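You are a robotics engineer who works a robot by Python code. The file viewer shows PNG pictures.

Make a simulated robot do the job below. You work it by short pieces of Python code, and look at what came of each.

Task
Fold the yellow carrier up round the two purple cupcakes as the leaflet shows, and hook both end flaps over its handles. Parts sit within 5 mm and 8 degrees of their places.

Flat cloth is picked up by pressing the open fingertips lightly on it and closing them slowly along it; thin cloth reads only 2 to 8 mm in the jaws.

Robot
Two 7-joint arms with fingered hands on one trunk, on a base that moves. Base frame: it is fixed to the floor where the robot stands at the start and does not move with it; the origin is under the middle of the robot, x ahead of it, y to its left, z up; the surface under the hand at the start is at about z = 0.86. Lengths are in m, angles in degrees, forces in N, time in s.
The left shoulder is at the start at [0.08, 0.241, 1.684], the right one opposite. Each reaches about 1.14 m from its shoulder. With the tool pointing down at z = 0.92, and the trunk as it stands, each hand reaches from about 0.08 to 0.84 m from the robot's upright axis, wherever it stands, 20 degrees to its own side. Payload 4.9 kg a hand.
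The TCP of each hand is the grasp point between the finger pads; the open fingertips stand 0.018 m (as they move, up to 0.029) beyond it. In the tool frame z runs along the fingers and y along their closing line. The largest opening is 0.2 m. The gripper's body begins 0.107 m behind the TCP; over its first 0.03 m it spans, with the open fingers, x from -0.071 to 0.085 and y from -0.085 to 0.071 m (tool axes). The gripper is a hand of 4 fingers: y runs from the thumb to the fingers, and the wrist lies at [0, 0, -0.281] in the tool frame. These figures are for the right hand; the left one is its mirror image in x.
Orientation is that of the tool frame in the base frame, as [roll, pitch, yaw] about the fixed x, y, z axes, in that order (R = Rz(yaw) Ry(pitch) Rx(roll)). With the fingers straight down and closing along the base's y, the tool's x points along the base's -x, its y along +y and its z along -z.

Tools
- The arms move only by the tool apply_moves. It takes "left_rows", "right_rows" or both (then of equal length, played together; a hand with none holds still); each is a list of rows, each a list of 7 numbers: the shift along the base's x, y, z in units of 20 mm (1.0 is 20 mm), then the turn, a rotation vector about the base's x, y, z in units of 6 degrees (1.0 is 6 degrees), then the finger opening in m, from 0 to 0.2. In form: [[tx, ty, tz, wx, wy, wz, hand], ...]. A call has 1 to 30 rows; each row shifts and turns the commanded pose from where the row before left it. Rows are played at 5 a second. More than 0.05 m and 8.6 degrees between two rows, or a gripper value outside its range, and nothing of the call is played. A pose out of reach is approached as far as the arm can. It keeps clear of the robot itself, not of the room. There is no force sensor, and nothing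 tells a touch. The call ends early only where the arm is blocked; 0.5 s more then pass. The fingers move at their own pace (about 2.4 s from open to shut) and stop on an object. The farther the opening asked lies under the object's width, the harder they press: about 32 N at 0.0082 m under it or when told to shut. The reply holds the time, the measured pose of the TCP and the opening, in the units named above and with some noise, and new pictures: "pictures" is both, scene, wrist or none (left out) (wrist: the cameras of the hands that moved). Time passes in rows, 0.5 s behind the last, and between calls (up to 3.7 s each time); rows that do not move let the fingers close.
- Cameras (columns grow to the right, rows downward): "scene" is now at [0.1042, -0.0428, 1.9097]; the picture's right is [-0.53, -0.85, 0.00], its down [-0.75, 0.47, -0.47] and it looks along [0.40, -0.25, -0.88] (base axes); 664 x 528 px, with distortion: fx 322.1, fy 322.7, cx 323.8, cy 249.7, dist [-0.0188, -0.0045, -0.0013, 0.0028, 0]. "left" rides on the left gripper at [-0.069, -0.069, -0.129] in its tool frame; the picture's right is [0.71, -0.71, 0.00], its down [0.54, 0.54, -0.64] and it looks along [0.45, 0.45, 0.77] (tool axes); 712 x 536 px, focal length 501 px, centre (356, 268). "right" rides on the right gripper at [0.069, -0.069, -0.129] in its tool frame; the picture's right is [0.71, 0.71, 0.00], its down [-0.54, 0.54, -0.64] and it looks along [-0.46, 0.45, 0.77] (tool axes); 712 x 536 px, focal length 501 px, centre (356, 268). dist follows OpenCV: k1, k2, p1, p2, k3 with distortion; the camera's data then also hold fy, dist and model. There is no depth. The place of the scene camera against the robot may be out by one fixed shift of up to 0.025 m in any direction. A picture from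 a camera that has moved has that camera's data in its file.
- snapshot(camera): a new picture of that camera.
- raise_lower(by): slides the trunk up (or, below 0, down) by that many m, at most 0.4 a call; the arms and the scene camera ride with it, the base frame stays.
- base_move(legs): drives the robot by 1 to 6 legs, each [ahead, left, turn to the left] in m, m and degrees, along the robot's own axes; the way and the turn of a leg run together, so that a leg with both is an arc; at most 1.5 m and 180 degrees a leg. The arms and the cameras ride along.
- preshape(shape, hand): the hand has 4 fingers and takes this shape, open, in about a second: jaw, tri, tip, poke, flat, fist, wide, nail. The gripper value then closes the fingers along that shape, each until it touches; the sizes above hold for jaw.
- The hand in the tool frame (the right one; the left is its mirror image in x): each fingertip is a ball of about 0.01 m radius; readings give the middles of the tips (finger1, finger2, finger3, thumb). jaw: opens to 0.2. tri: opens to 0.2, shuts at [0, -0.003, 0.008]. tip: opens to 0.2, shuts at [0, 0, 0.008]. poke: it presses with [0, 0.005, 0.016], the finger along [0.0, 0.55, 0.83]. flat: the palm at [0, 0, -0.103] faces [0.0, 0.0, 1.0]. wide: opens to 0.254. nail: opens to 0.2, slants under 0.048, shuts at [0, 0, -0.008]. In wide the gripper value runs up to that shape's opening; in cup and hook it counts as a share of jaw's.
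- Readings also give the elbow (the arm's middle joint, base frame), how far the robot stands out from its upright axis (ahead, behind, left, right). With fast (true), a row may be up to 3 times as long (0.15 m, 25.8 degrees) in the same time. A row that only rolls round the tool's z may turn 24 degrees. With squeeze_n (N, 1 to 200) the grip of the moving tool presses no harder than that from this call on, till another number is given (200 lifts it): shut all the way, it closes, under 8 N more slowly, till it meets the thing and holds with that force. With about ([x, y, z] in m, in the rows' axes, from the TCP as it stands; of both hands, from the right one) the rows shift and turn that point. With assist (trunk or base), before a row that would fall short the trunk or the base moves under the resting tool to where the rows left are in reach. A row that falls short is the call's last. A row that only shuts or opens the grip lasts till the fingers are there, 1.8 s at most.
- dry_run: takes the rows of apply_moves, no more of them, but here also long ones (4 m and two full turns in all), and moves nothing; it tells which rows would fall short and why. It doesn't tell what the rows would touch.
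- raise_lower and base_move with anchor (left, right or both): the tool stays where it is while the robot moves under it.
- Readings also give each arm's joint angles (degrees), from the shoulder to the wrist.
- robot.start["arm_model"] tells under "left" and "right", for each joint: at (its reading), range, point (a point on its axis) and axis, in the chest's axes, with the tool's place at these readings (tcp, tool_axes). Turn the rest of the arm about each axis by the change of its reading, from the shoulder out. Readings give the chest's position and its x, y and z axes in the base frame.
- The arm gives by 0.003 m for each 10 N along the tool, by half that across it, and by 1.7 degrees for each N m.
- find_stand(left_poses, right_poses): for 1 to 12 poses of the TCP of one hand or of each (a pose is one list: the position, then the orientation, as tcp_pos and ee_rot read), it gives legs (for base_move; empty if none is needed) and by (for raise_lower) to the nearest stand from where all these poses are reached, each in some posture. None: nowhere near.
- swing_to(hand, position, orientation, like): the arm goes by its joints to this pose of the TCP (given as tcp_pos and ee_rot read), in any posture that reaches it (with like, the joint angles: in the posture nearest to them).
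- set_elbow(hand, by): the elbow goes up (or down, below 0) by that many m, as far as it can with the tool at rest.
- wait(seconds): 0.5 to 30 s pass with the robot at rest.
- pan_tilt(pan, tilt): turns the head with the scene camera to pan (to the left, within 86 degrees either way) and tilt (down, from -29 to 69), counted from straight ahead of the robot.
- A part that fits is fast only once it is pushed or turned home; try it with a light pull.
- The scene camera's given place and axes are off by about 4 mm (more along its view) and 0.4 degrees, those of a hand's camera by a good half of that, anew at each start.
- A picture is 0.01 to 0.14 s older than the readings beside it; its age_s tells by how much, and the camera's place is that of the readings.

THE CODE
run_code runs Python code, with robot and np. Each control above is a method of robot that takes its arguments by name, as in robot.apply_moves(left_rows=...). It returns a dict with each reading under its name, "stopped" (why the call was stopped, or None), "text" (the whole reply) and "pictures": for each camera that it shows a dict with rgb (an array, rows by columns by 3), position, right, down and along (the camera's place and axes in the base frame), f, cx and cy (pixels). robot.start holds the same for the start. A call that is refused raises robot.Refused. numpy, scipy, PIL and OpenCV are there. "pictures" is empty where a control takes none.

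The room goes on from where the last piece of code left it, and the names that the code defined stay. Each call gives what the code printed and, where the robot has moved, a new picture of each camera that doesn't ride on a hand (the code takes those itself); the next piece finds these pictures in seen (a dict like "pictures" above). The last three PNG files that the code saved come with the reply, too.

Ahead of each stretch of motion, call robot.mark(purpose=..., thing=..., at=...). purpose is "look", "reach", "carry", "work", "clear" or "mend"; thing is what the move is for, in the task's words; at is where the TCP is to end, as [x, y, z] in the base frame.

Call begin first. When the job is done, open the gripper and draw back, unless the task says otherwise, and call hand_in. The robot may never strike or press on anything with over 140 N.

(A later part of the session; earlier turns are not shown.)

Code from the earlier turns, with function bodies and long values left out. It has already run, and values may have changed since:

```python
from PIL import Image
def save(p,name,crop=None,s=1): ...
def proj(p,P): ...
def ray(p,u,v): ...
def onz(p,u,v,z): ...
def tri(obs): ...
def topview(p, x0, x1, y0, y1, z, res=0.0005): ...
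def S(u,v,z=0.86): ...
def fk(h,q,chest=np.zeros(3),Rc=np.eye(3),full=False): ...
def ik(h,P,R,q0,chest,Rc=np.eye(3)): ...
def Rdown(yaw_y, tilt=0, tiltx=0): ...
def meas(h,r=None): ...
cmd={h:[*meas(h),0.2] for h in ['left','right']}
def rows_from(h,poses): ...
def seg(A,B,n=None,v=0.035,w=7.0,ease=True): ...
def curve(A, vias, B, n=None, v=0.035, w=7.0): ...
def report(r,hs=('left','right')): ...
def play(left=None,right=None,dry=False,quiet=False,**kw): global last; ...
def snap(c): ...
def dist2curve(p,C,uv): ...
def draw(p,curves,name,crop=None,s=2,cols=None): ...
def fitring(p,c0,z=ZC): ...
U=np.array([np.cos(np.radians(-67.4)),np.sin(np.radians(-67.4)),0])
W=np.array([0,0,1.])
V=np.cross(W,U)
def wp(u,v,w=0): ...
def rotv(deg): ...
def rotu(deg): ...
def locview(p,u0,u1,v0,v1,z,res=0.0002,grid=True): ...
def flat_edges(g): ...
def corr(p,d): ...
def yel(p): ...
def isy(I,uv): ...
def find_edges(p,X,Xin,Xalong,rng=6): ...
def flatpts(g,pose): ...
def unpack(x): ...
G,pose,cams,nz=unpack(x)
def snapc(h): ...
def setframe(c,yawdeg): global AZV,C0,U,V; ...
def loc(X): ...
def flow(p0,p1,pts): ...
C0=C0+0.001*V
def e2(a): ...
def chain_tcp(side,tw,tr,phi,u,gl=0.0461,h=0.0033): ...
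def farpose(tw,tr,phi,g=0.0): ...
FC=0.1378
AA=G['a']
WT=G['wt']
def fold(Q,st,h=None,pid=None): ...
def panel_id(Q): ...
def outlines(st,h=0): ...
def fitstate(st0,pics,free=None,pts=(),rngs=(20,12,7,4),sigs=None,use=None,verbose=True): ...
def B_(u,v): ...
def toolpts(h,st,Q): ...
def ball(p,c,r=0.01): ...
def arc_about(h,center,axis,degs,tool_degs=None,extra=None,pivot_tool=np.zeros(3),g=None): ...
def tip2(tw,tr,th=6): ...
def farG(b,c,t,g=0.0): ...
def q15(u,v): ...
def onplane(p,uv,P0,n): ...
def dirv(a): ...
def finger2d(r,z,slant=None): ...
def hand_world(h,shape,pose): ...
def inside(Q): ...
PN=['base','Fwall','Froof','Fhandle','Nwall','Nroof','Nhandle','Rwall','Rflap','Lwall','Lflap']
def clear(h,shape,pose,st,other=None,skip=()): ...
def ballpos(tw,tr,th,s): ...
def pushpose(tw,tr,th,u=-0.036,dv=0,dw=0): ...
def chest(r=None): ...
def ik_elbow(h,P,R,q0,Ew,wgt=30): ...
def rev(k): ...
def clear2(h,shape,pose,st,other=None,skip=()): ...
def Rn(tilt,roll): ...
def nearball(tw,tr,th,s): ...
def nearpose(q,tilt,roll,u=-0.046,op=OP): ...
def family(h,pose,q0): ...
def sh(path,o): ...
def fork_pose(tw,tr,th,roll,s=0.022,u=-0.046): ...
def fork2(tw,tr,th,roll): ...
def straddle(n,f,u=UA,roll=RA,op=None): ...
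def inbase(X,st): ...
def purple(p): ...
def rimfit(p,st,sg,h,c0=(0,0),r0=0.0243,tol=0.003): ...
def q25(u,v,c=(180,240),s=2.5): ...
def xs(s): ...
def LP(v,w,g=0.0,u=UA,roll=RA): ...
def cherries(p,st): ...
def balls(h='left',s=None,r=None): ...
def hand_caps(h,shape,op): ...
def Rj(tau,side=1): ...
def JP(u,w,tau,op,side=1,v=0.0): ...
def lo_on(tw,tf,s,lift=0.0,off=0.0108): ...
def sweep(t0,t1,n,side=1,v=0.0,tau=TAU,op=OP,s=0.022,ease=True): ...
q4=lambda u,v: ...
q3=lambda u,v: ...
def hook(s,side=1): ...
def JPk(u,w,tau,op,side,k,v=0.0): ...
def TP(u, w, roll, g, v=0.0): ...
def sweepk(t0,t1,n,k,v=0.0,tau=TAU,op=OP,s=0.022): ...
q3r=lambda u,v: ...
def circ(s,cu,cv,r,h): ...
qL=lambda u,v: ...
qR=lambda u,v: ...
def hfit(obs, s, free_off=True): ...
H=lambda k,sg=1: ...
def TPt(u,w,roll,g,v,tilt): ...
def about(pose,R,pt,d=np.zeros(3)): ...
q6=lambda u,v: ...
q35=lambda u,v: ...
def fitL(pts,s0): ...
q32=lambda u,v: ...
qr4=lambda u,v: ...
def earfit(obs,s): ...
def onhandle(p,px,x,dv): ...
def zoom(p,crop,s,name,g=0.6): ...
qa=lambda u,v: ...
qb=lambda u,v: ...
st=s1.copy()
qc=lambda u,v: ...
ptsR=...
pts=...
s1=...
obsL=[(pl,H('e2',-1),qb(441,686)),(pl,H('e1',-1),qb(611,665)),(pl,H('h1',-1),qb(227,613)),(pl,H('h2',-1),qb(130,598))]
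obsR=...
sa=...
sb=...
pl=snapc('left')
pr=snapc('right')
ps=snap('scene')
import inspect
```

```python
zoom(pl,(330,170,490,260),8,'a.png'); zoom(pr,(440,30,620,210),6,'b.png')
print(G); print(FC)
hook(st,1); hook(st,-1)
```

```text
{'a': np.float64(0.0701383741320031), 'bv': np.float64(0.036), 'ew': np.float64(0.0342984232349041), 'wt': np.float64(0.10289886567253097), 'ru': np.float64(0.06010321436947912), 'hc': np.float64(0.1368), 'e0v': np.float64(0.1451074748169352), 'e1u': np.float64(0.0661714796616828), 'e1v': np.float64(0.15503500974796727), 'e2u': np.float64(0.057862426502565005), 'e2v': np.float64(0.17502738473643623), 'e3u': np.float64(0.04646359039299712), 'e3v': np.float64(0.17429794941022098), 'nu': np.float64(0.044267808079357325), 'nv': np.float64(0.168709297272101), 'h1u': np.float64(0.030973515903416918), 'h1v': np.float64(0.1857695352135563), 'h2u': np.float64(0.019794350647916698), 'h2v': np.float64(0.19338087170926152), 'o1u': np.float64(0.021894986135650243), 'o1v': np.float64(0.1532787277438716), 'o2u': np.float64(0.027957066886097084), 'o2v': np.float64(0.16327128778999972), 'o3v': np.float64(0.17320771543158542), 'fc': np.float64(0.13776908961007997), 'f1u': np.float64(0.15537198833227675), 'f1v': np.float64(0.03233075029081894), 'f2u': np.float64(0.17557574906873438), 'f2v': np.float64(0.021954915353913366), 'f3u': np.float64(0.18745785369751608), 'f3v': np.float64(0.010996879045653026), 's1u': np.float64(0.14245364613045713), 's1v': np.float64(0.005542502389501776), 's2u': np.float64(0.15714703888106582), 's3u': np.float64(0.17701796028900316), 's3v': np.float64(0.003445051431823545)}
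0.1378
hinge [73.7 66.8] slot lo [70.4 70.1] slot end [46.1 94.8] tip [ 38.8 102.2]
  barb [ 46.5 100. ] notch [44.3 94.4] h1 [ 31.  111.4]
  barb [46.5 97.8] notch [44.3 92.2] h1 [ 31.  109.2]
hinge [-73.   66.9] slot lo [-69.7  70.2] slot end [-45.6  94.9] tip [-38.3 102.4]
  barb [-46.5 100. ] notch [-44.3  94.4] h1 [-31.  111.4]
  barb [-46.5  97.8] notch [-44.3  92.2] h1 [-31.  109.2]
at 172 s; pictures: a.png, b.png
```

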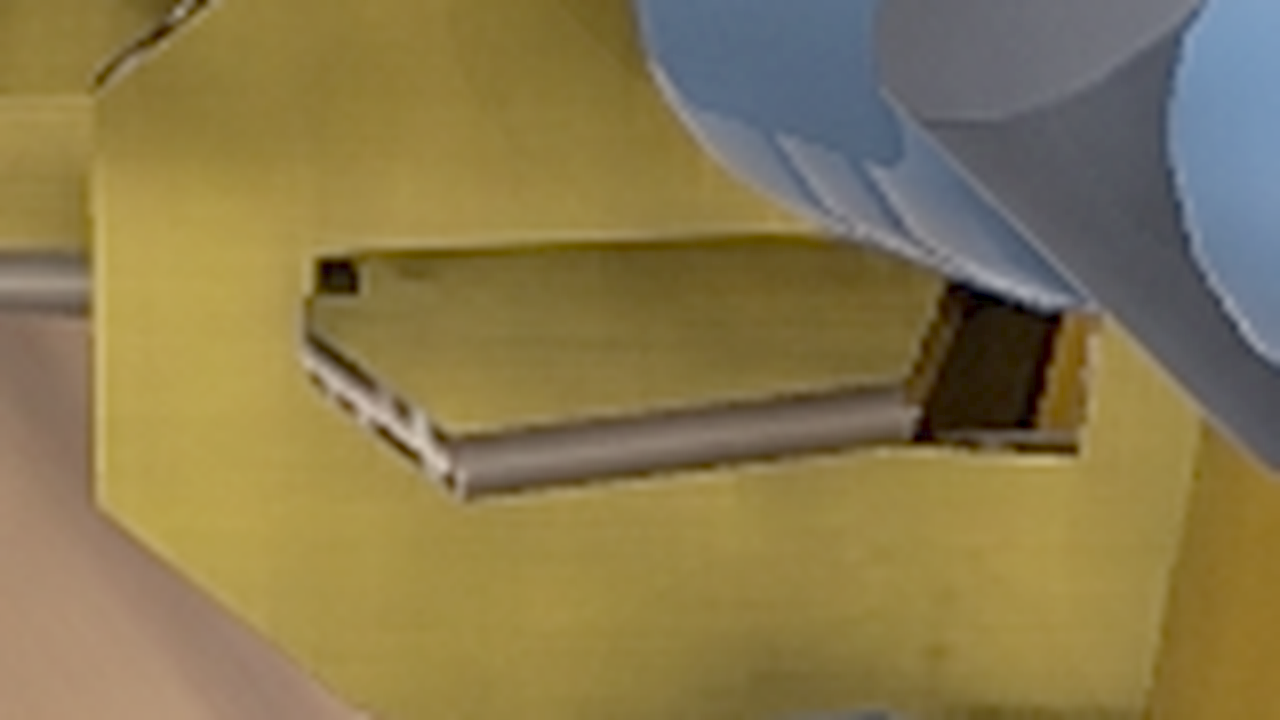

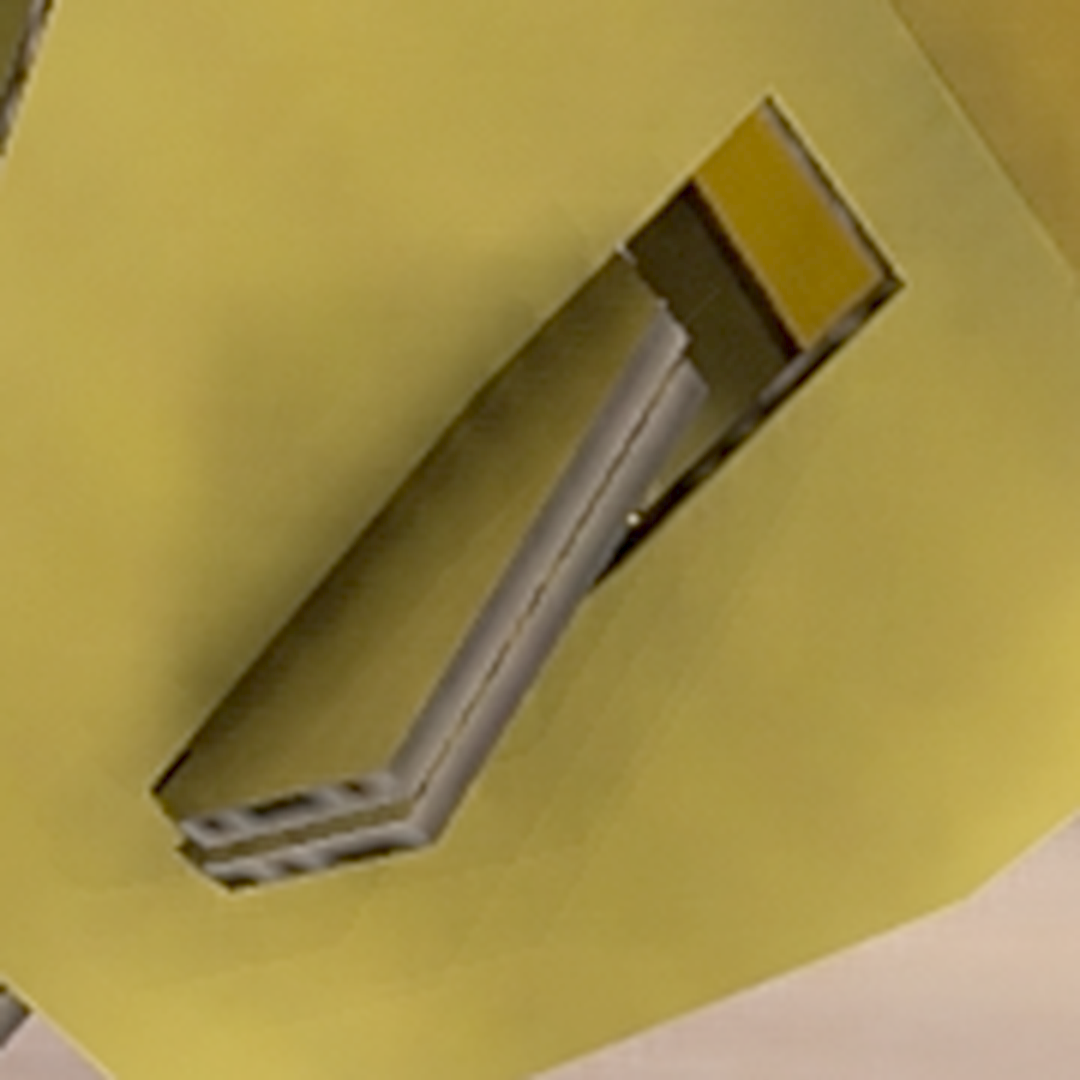

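```python
A=tuple(cmd['right']); B=(A[0]-V*0.0016,A[1],A[2])
robot.mark(purpose='work',thing='handles of the yellow carrier',at=[float(x) for x in B[0]])
r=play(right=seg(A,B,3))
pl2=snapc('left'); pr2=snapc('right')
st2=fitstate(st,[pl2,pr2],rngs=(7,4,3))
def dr(p,s,name,crop=None,sc=2):
    im=Image.fromarray(p['rgb']); 
    crop=crop or (0,0,im.width,im.height)
    im=im.crop(crop); im=im.resize((im.width*sc,im.height*sc),Image.LANCZOS)
    a=np.ascontiguousarray((255*(np.array(im)/255.)**0.7).astype(np.uint8))
    import cv2
    for c in outlines(s):
        uv=(proj(p,c)-np.array(crop[:2])+0.5)*sc-0.5
        cv2.polylines(a,[np.round(uv*16).astype(np.int32)],False,(255,0,0),1,cv2.LINE_AA,4)
    Image.fromarray(a).save(name)
dr(pl2,st2,'a.png',(220,0,620,300),3); dr(pr2,st2,'b.png',(220,0,690,290),3)
zoom(pl2,(470,40,630,160),8,'c.png')
```

```text
right tcp [ 0.511  -0.4087  0.9714] err mm [ 1.2 -0.1  2.9] rot err [ 0.2 -0.3 -0.4] grip 0.0001 q [59.3, 24.0, -88.3, 95.2, 56.3, -86.8, -160.8]
{'x': 0.5127, 'y': -0.4044, 'z': 0.8605, 'yaw': -77.3, 'roll': 0.5, 'pitch': 0.5, 'Fw': 89.0, 'Fr': 101.9, 'Fh': -97.3, 'Nw': 94.9, 'Nr': 95.5, 'Nh': -103.4, 'Rw': 87.9, 'Rf': 46.4, 'Lw': 86.7, 'Lf': 45.7} [126, 116] 0.38
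at 173 s; pictures: scene, a.png, b.png, c.png
```

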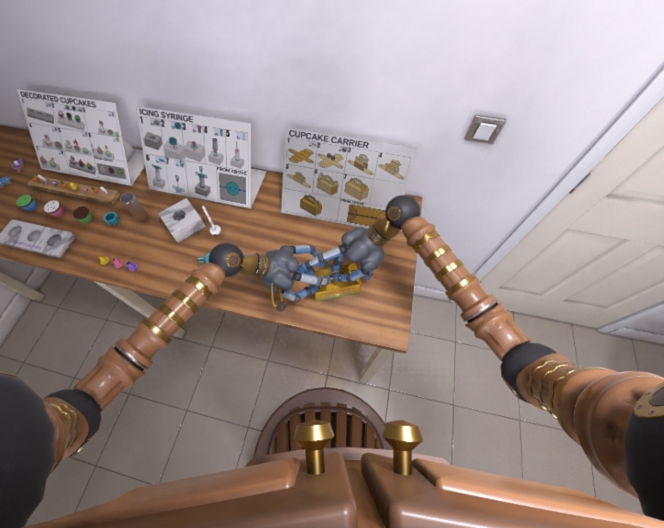

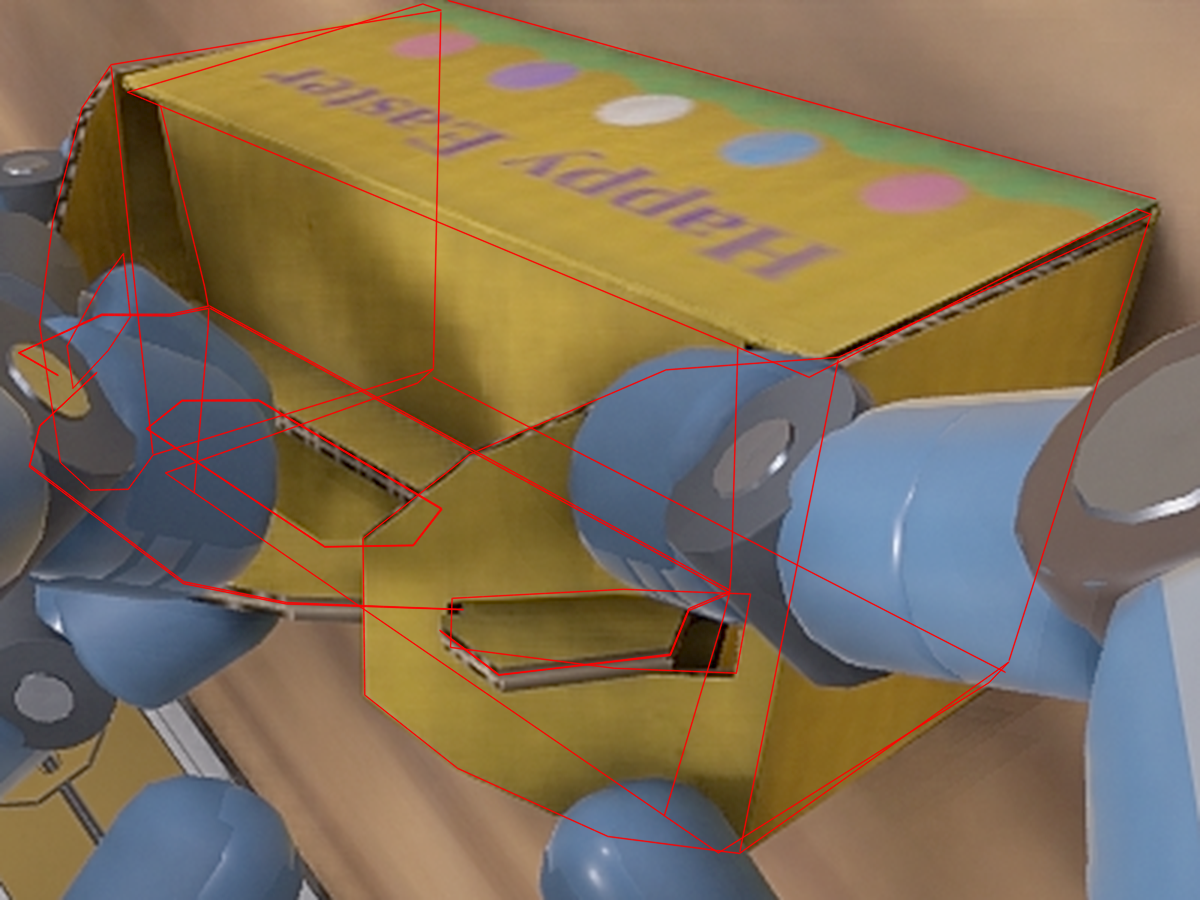

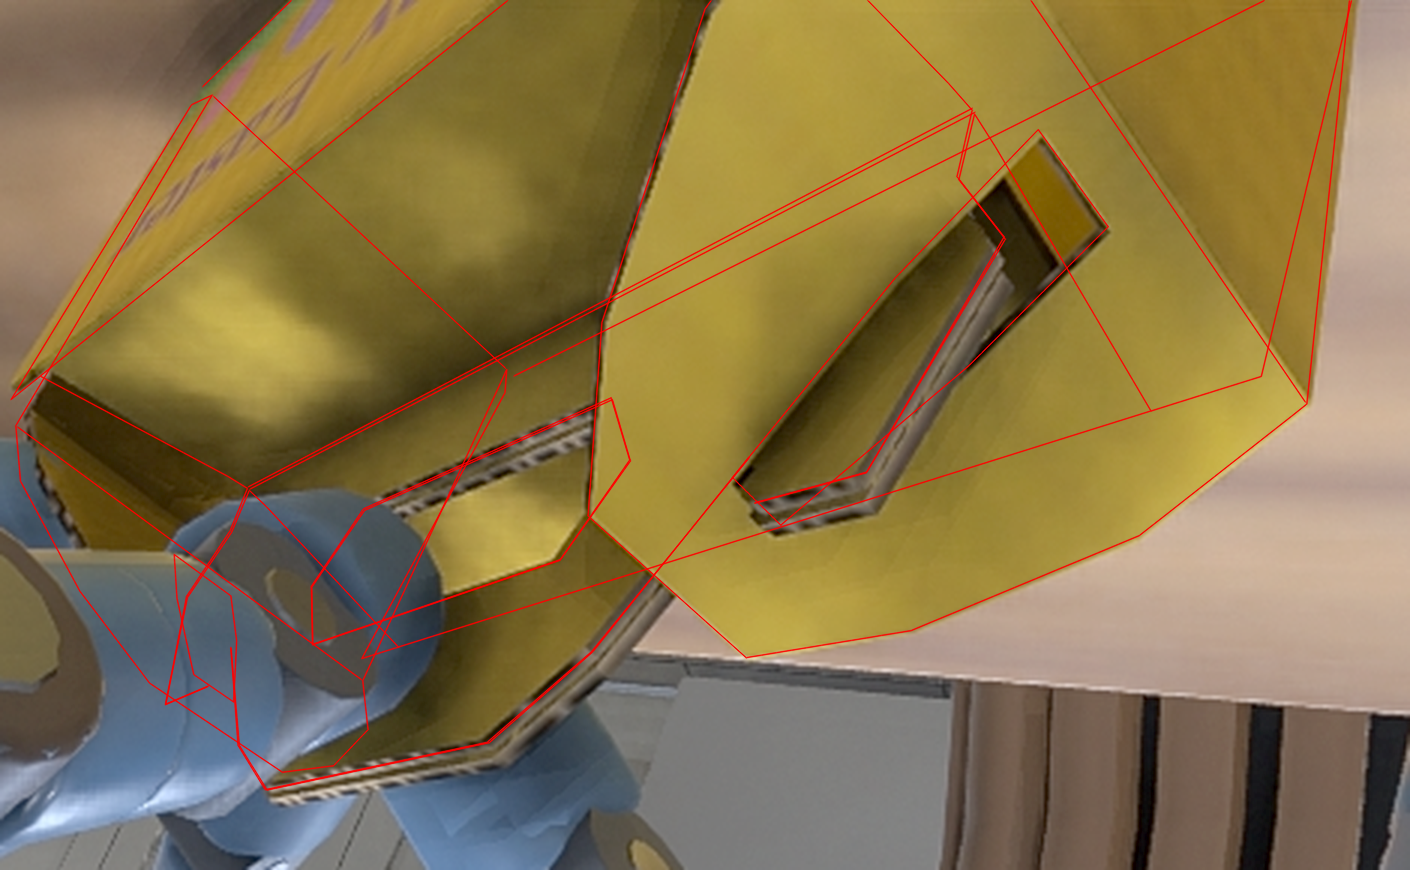

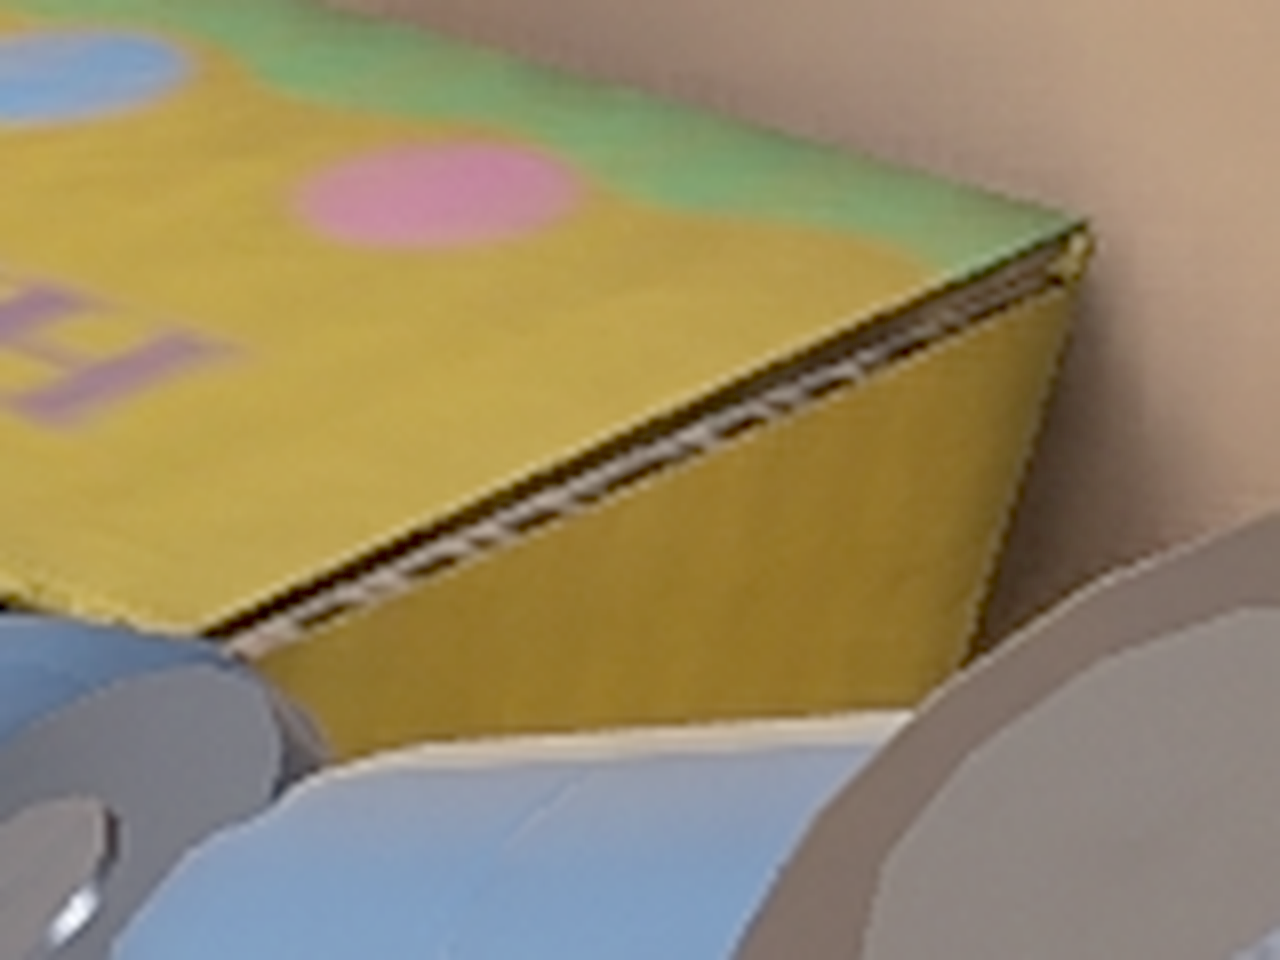

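```python
import cv2
def flow(pa,pb,pts,hw=14):
    a=cv2.cvtColor(pa['rgb'],cv2.COLOR_RGB2GRAY); b=cv2.cvtColor(pb['rgb'],cv2.COLOR_RGB2GRAY)
    p=np.array(pts,np.float32).reshape(-1,1,2)
    q,s,e=cv2.calcOpticalFlowPyrLK(a,b,p,None,winSize=(2*hw+1,2*hw+1),maxLevel=2)
    return (q-p).reshape(-1,2).round(2)
pts=[(525,63),(433,38),(364,15),(480,87),(330,36),(263,28),(385,225),(445,218),(345,180),(342,232),(340,155),(290,200),(603,68),(470,280),(125,70),(365,450)]
for p_,f_ in zip(pts,flow(pl,pl2,pts,10)): print(p_,f_)
print()
pts=[(570,50),(480,172),(510,168),(470,215),(420,172),(657,130),(228,132),(390,150),(315,263),(40,170)]
for p_,f_ in zip(pts,flow(pr,pr2,pts,10)): print(p_,f_)
print(pl['position'],pl2['position'],pr['position'],pr2['position'])
```

```text
(525, 63) [-8.61 -1.56]
(433, 38) [ 0.27 -2.05]
(364, 15) [-5.52 -1.22]
(480, 87) [ 0.57 -1.9 ]
(330, 36) [ 0.05 -2.67]
(263, 28) [-0.33 -2.77]
(385, 225) [-0.6  -1.72]
(445, 218) [-0.55 -1.11]
(345, 180) [-0.45 -1.12]
(342, 232) [-0.5  -1.08]
(340, 155) [-0.53 -2.18]
(290, 200) [ 0.51 -1.74]
(603, 68) [ 0.82 -1.36]
(470, 280) [-0.4 -0.7]
(125, 70) [-2.22 -3.69]
(365, 450) [ 0.18 -0.04]

(570, 50) [-0.76 -0.29]
(480, 172) [0.18 0.43]
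(510, 168) [0.22 0.46]
(470, 215) [-0.9  -0.66]
(420, 172) [-0.38 -0.03]
(657, 130) [-1.26  0.21]
(228, 132) [-0.67 -1.  ]
(390, 150) [-0.21 -0.06]
(315, 263) [-0.15 -0.01]
(40, 170) [-0.51 -0.53]
[ 0.3807 -0.27    1.0576] [ 0.3808 -0.2703  1.0572] [ 0.6099 -0.5145  1.0364] [ 0.609  -0.5141  1.0369]
at 173 s; pictures: none, as the robot has not moved
```

```python
A=tuple(cmd['right']); B=(A[0]+W*0.003+V*0.001,A[1],0.0); C=(B[0],B[1],0.018)
robot.mark(purpose='clear',thing='handles of the yellow carrier',at=[float(x) for x in B[0]])
r=play(right=seg(A,B,2)+[(B[0],B[1],0.006),(B[0],B[1],0.012),C,C])
pl3=snapc('left'); pr3=snapc('right')
st3=fitstate(st,[pl3,pr3],rngs=(7,4,3))
dr(pl3,st3,'a.png',(220,0,620,300),3); dr(pr3,st3,'b.png',(220,0,690,290),3)
zoom(pl3,(330,170,490,260),8,'c.png')
print(balls('right'))
```

```text
right tcp [ 0.5089 -0.4067  0.9724] err mm [-1.9  1.6  0.9] rot err [ 0.   0.1 -0.3] grip 0.0176 q [58.9, 24.1, -88.2, 95.1, 56.3, -87.0, -160.4]
{'x': 0.5109, 'y': -0.406, 'z': 0.86, 'yaw': -78.1, 'roll': -0.5, 'pitch': 0.1, 'Fw': 86.8, 'Fr': 97.8, 'Fh': -90.6, 'Nw': 94.4, 'Nr': 97.2, 'Nh': -104.3, 'Rw': 89.6, 'Rf': 42.3, 'Lw': 88.4, 'Lf': 43.5} [77, 112] 0.3
[[ 130.4   -5.4   44.4]
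 [  -2.6  -23.6  106.3]
 [-112.9   -1.6  201.6]
 [  -2.9   13.5  104.5]]
at 176 s; pictures: scene, a.png, b.png, c.png
```

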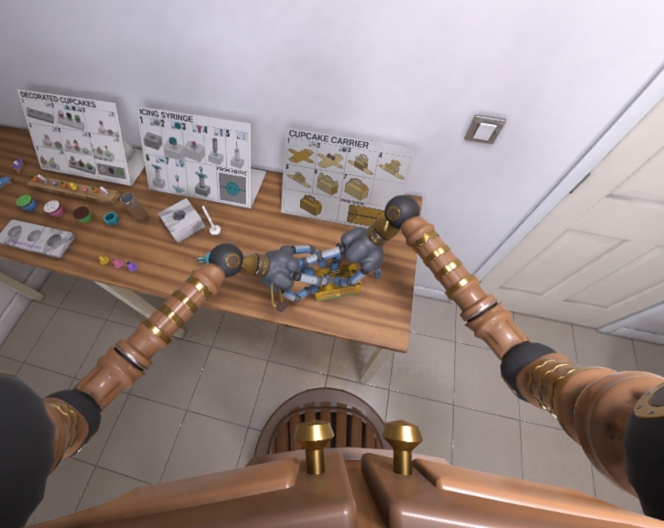

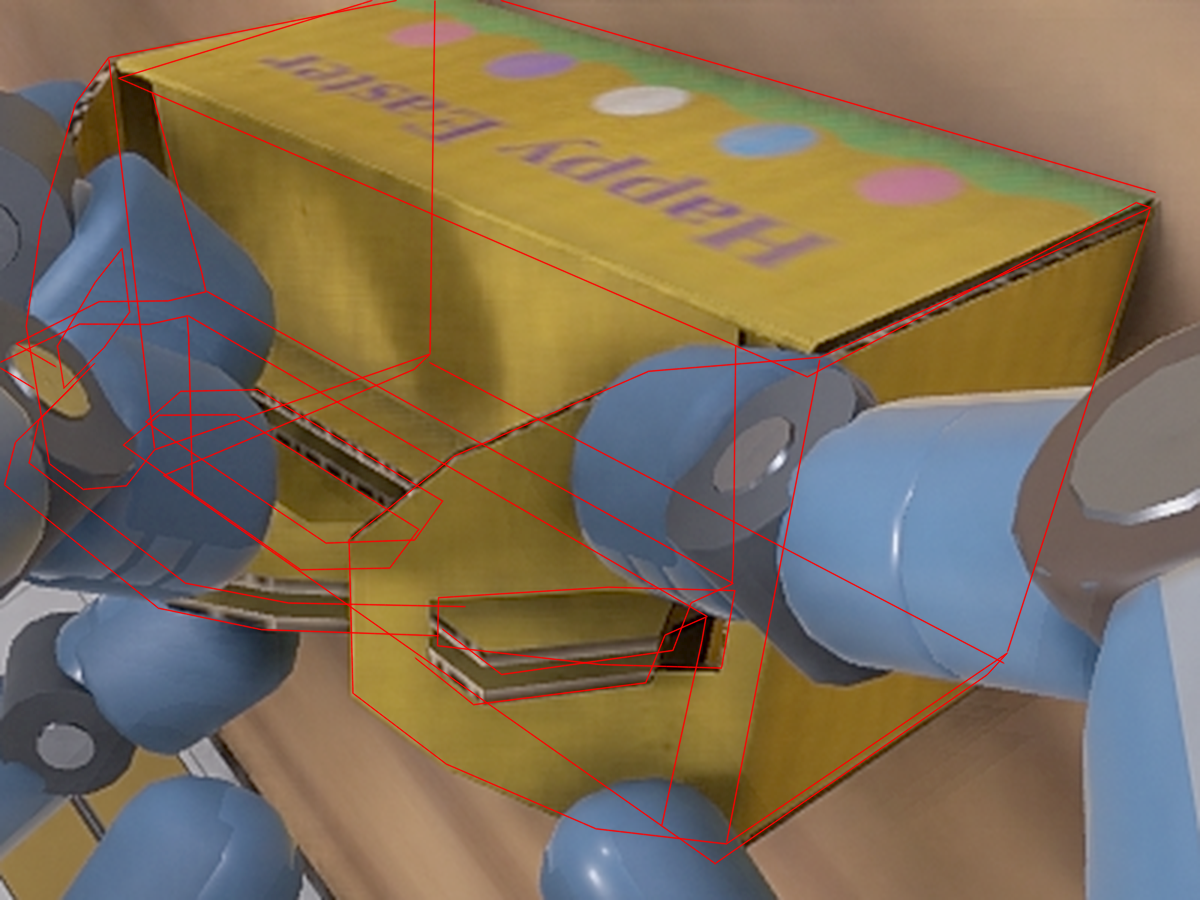

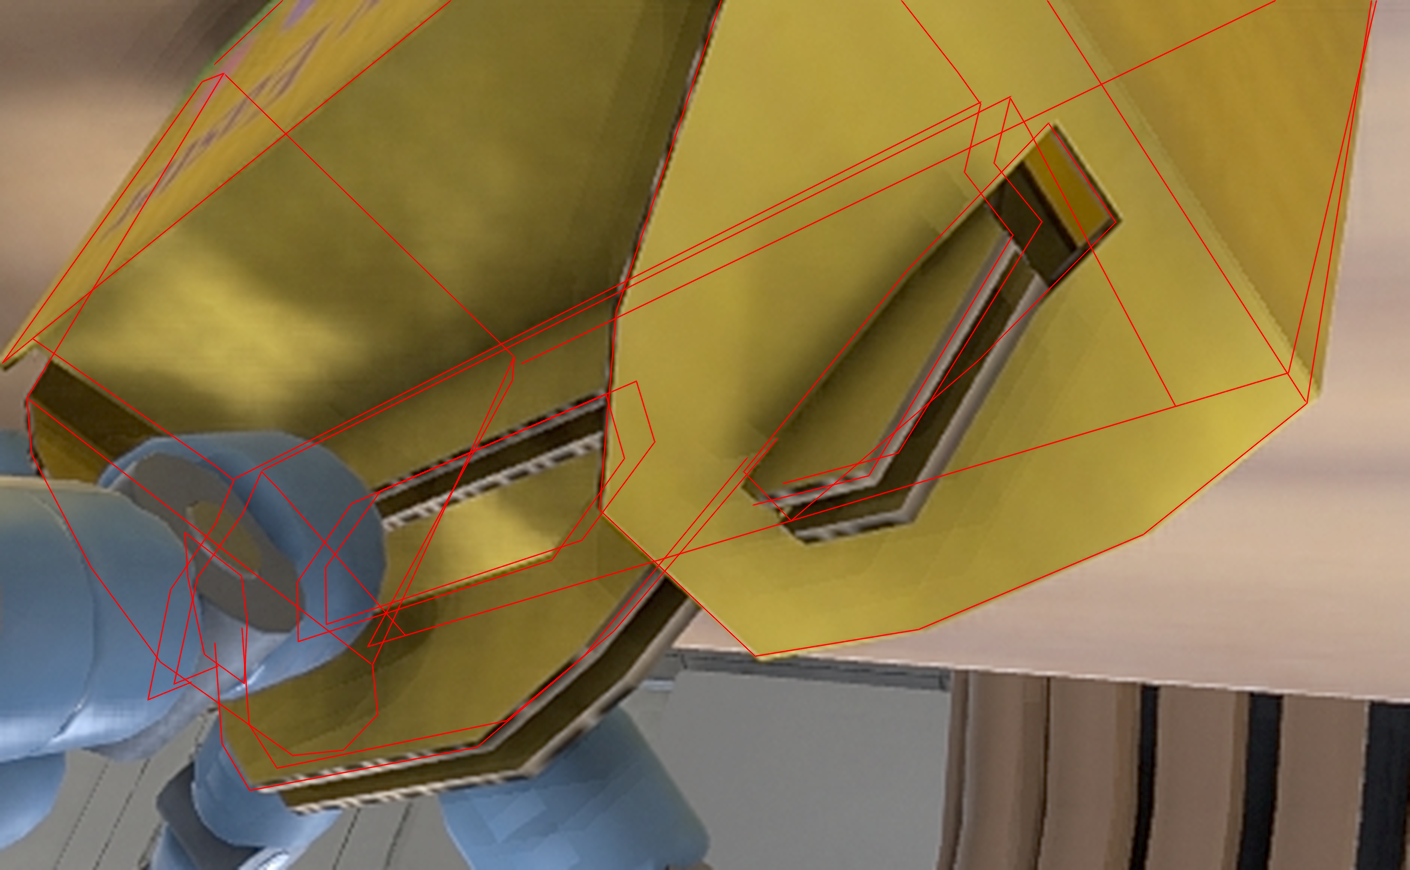

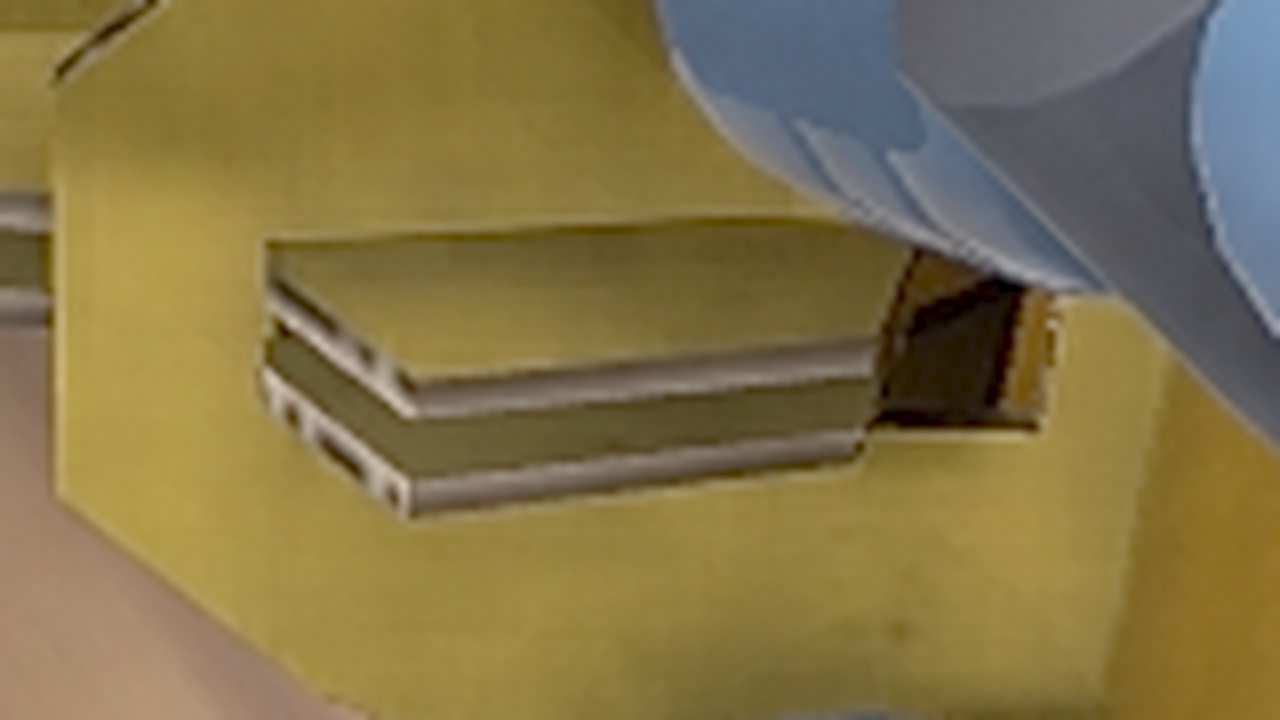

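```python
s0=st3.copy(); s0[6:12]=[88.5,98,-95,91,96,-97]; s0[4:6]=0
st3=fitstate(s0,[pl3,pr3],rngs=(7,4,3),sigs={'roll':0.3,'pitch':0.3})
dr(pl3,st3,'a.png',(220,0,620,300),3)
zoom(pr3,(440,130,560,210),10,'b.png'); zoom(pr3,(215,70,315,170),10,'c.png')
hook(st3,1); hook(st3,-1)
print(balls('right',st3)); print(balls('left',st3))
```

```text
{'x': 0.5114, 'y': -0.4059, 'z': 0.8602, 'yaw': -77.9, 'roll': -0.1, 'pitch': 0.0, 'Fw': 86.8, 'Fr': 98.3, 'Fh': -91.1, 'Nw': 92.8, 'Nr': 94.6, 'Nh': -102.7, 'Rw': 89.3, 'Rf': 43.1, 'Lw': 88.3, 'Lf': 43.6} [98, 94] 0.25
hinge [70.9 66.9] slot lo [67.8 70.3] slot end [44.4 95.8] tip [ 37.4 103.5]
  barb [46.5 99.8] notch [44.3 94.2] h1 [ 31.  111.3]
  barb [46.5 98.4] notch [44.3 92.8] h1 [ 31.  109.8]
hinge [-72.2  66.9] slot lo [-69.1  70.3] slot end [-46.   96.1] tip [-39.  103.9]
  barb [-46.5  99.8] notch [-44.3  94.2] h1 [-31.  111.3]
  barb [-46.5  98.4] notch [-44.3  92.8] h1 [-31.  109.8]
[[ 129.7   -3.1   45. ]
 [  -3.5  -22.   106.3]
 [-114.3   -0.8  201.2]
 [  -3.9   15.1  104.6]]
[[-39.  -23.2 126.3]
 [-39.3  25.8 126.2]
 [-72.1  25.2  88.1]
 [-71.5 -25.7  88.3]]
at 176 s; pictures: a.png, b.png, c.png
```

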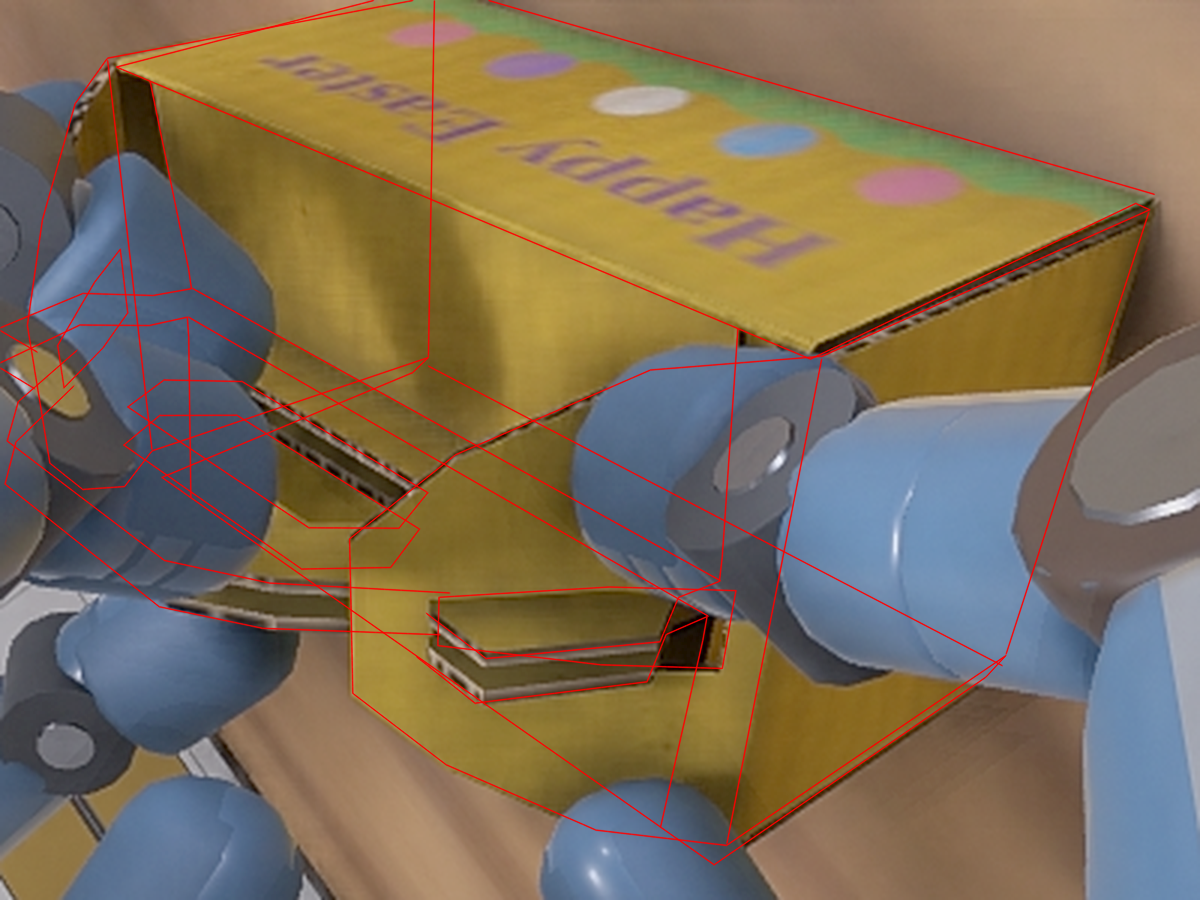

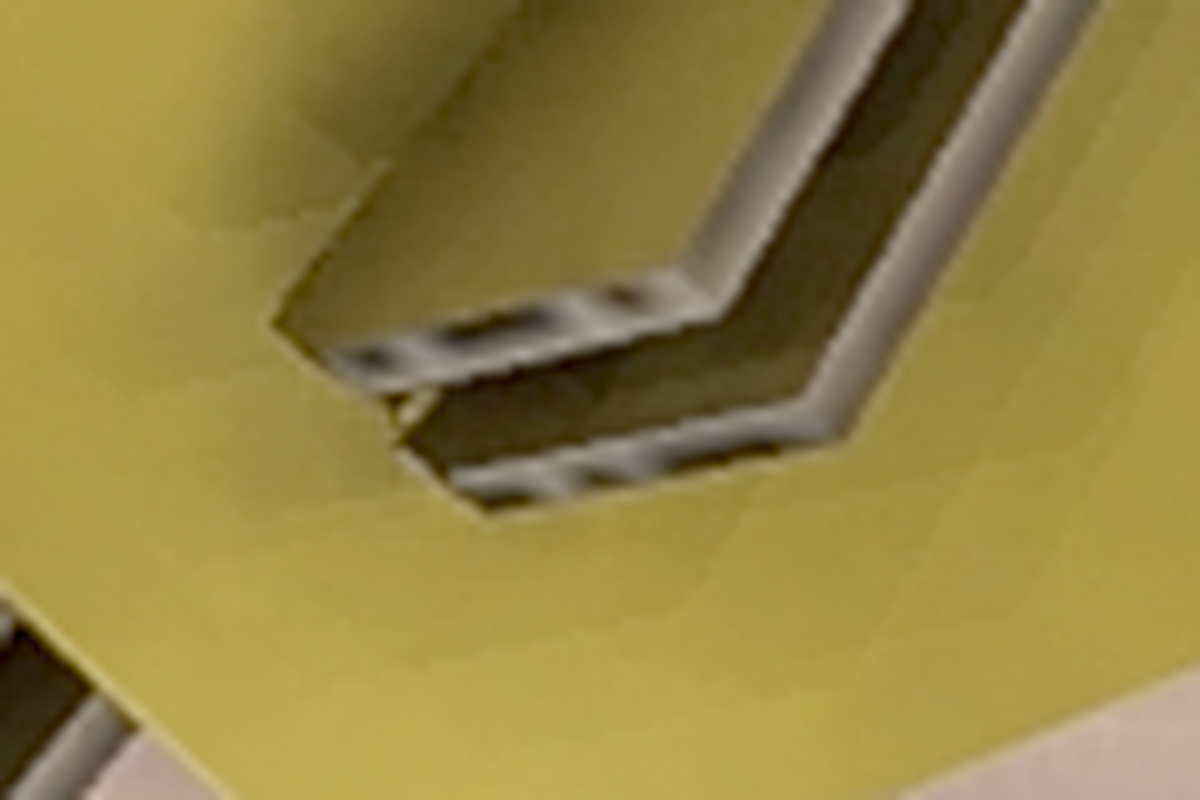

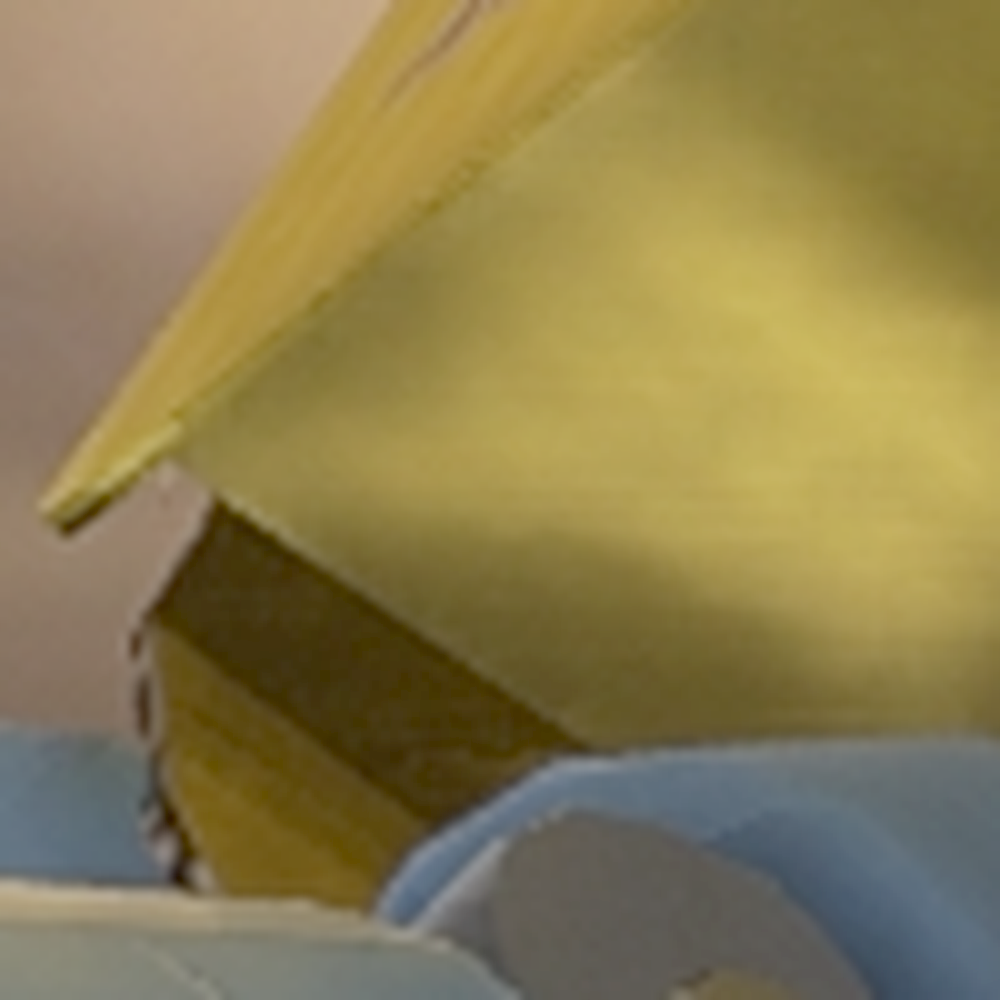

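```python
st=st3.copy()
setframe(np.array([st[0],st[1],0.8604]),st[3]) if len(inspect.signature(setframe).parameters)==2 else print('other sig')
print(C0,U,V)
A=tuple(cmd['right']); print(loc(A[0]+A[1][:,2]*0.008), loc(meas('right')[0]+meas('right')[1][:,2]*0.008))
```

```text
[ 0.5114 -0.4059  0.8604] [ 0.209  -0.9779  0.    ] [ 0.9779  0.209  -0.    ]
[-0.0021 -0.0015  0.1044] [-0.0041 -0.003   0.1053]
at 176 s; pictures: none, as the robot has not moved
```

```python
B=TP(0.0675,0.093,33,0.024,0.001)
z=B[1][:,2]
path=curve(A,[wp(0.010,0.001,0.128)-z*0.008,wp(0.058,0.001,0.135)-z*0.008],B,10)
path=[(p,R_,0.024) for p,R_,g in path]
Lp=(meas('left')[0],meas('left')[1],0.052)
for p in path: print((loc(p[0]+p[1][:,2]*0.008)*1000).round(0),clear2('right','tip',p,st,('left','jaw',Lp)))
play(right=path,dry=True)
```

```text
[  2.  -1. 110.] {'card': (7, 33, 'Fhandle'), 'cup': 54, 'leaf': 173, 'table': (39, 3), 'hand': (0, 23, 50)}
[  8.  -1. 115.] {'card': (7, 13, 'Nhandle'), 'cup': 57, 'leaf': 173, 'table': (45, 3), 'hand': (-1, 23, 50)}
[ 16.  -0. 120.] {'card': (7, 13, 'Nhandle'), 'cup': 60, 'leaf': 173, 'table': (49, 3), 'hand': (4, 23, 50)}
[ 26.   0. 123.] {'card': (9, 13, 'Nhandle'), 'cup': 61, 'leaf': 171, 'table': (52, 3), 'hand': (12, 23, 50)}
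[ 37.   1. 123.] {'card': (12, 33, 'Rflap'), 'cup': 61, 'leaf': 168, 'table': (52, 3), 'hand': (22, 23, 50)}
[ 47.   1. 120.] {'card': (11, 33, 'Rflap'), 'cup': 60, 'leaf': 163, 'table': (49, 3), 'hand': (33, 23, 50)}
[ 56.   1. 114.] {'card': (10, 33, 'Rflap'), 'cup': 57, 'leaf': 158, 'table': (44, 3), 'hand': (35, 23, 0)}
[ 62.   1. 107.] {'card': (9, 33, 'Rflap'), 'cup': 53, 'leaf': 153, 'table': (36, 3), 'hand': (34, 23, 0)}
[66.  1. 99.] {'card': (7, 33, 'Rflap'), 'cup': 48, 'leaf': 149, 'table': (29, 3), 'hand': (32, 23, 1)}
[67.  1. 93.] {'card': (4, 33, 'Rflap'), 'cup': 44, 'leaf': 145, 'table': (22, 3), 'hand': (29, 23, 1)}
every row is in reach
right fingertips at the last pose, as now bent (base frame): [[0.553, -0.602, 0.893], [0.506, -0.474, 0.954], [0.502, -0.362, 1.049], [0.542, -0.466, 0.954]]
at 176 s; pictures: scene
```

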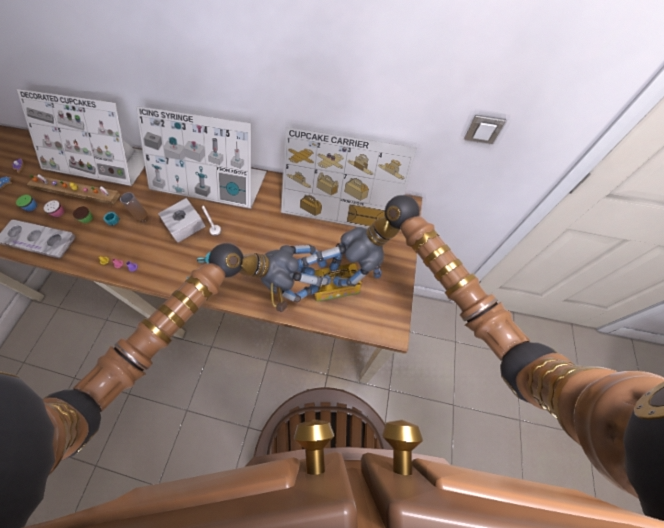

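```python
path=curve(A,[wp(0.024,0.0,0.108)-z*0.008,wp(0.020,0.001,0.134)-z*0.008,wp(0.064,0.001,0.132)-z*0.008],B,10)
path=[(p,R_,0.024) for p,R_,g in path]
cl=[clear2('right','tip',p,st,('left','jaw',Lp)) for p in path]
print(clear2('right','tip',A,st,('left','jaw',Lp))['hand'],[(c['card'][0],c['hand'][0]) for c in cl])
if min(c['card'][0] for c in cl[:-1])>=5:
    robot.mark(purpose='reach',thing='right end flap of the yellow carrier',at=[float(x) for x in B[0]])
    r=play(right=path)
    pl4=snapc('left'); pr4=snapc('right')
    st4=fitstate(st,[pl4,pr4],rngs=(7,4,3),sigs={'roll':0.3,'pitch':0.3})
    dr(pl4,st4,'a.png',(220,0,620,300),3); dr(pr4,st4,'b.png',(0,0,712,536),2); zoom(pl4,(330,170,490,260),8,'c.png')
    print(balls('right',st4)); print(balls('left',st4))
```

```text
(2, 23, 50) [(6, 4), (7, 6), (7, 9), (9, 15), (12, 24), (12, 35), (12, 36), (11, 35), (8, 32), (4, 29)]
right tcp [ 0.5254 -0.476   0.9595] err mm [-2.  -0.  -0.6] rot err [ 0.1  0.1 -0.1] grip 0.0237 q [68.3, 24.6, -90.5, 94.3, 56.8, -86.5, -167.9]
{'x': 0.512, 'y': -0.407, 'z': 0.8607, 'yaw': -77.9, 'roll': 0.3, 'pitch': 0.1, 'Fw': 86.8, 'Fr': 99.5, 'Fh': -91.8, 'Nw': 93.6, 'Nr': 96.8, 'Nh': -103.2, 'Rw': 89.9, 'Rf': 42.4, 'Lw': 87.5, 'Lf': 42.2} [92, 144] 0.35
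[[199.5  -1.7  31.7]
 [ 66.1 -22.5  92.5]
 [-44.7  -0.3 187.1]
 [ 65.7  20.   92.1]]
[[-39.7 -21.4 126. ]
 [-40.2  27.6 125.6]
 [-72.9  26.7  87.4]
 [-70.7 -22.4  87.7]]
at 178 s; pictures: scene, a.png, b.png, c.png
```

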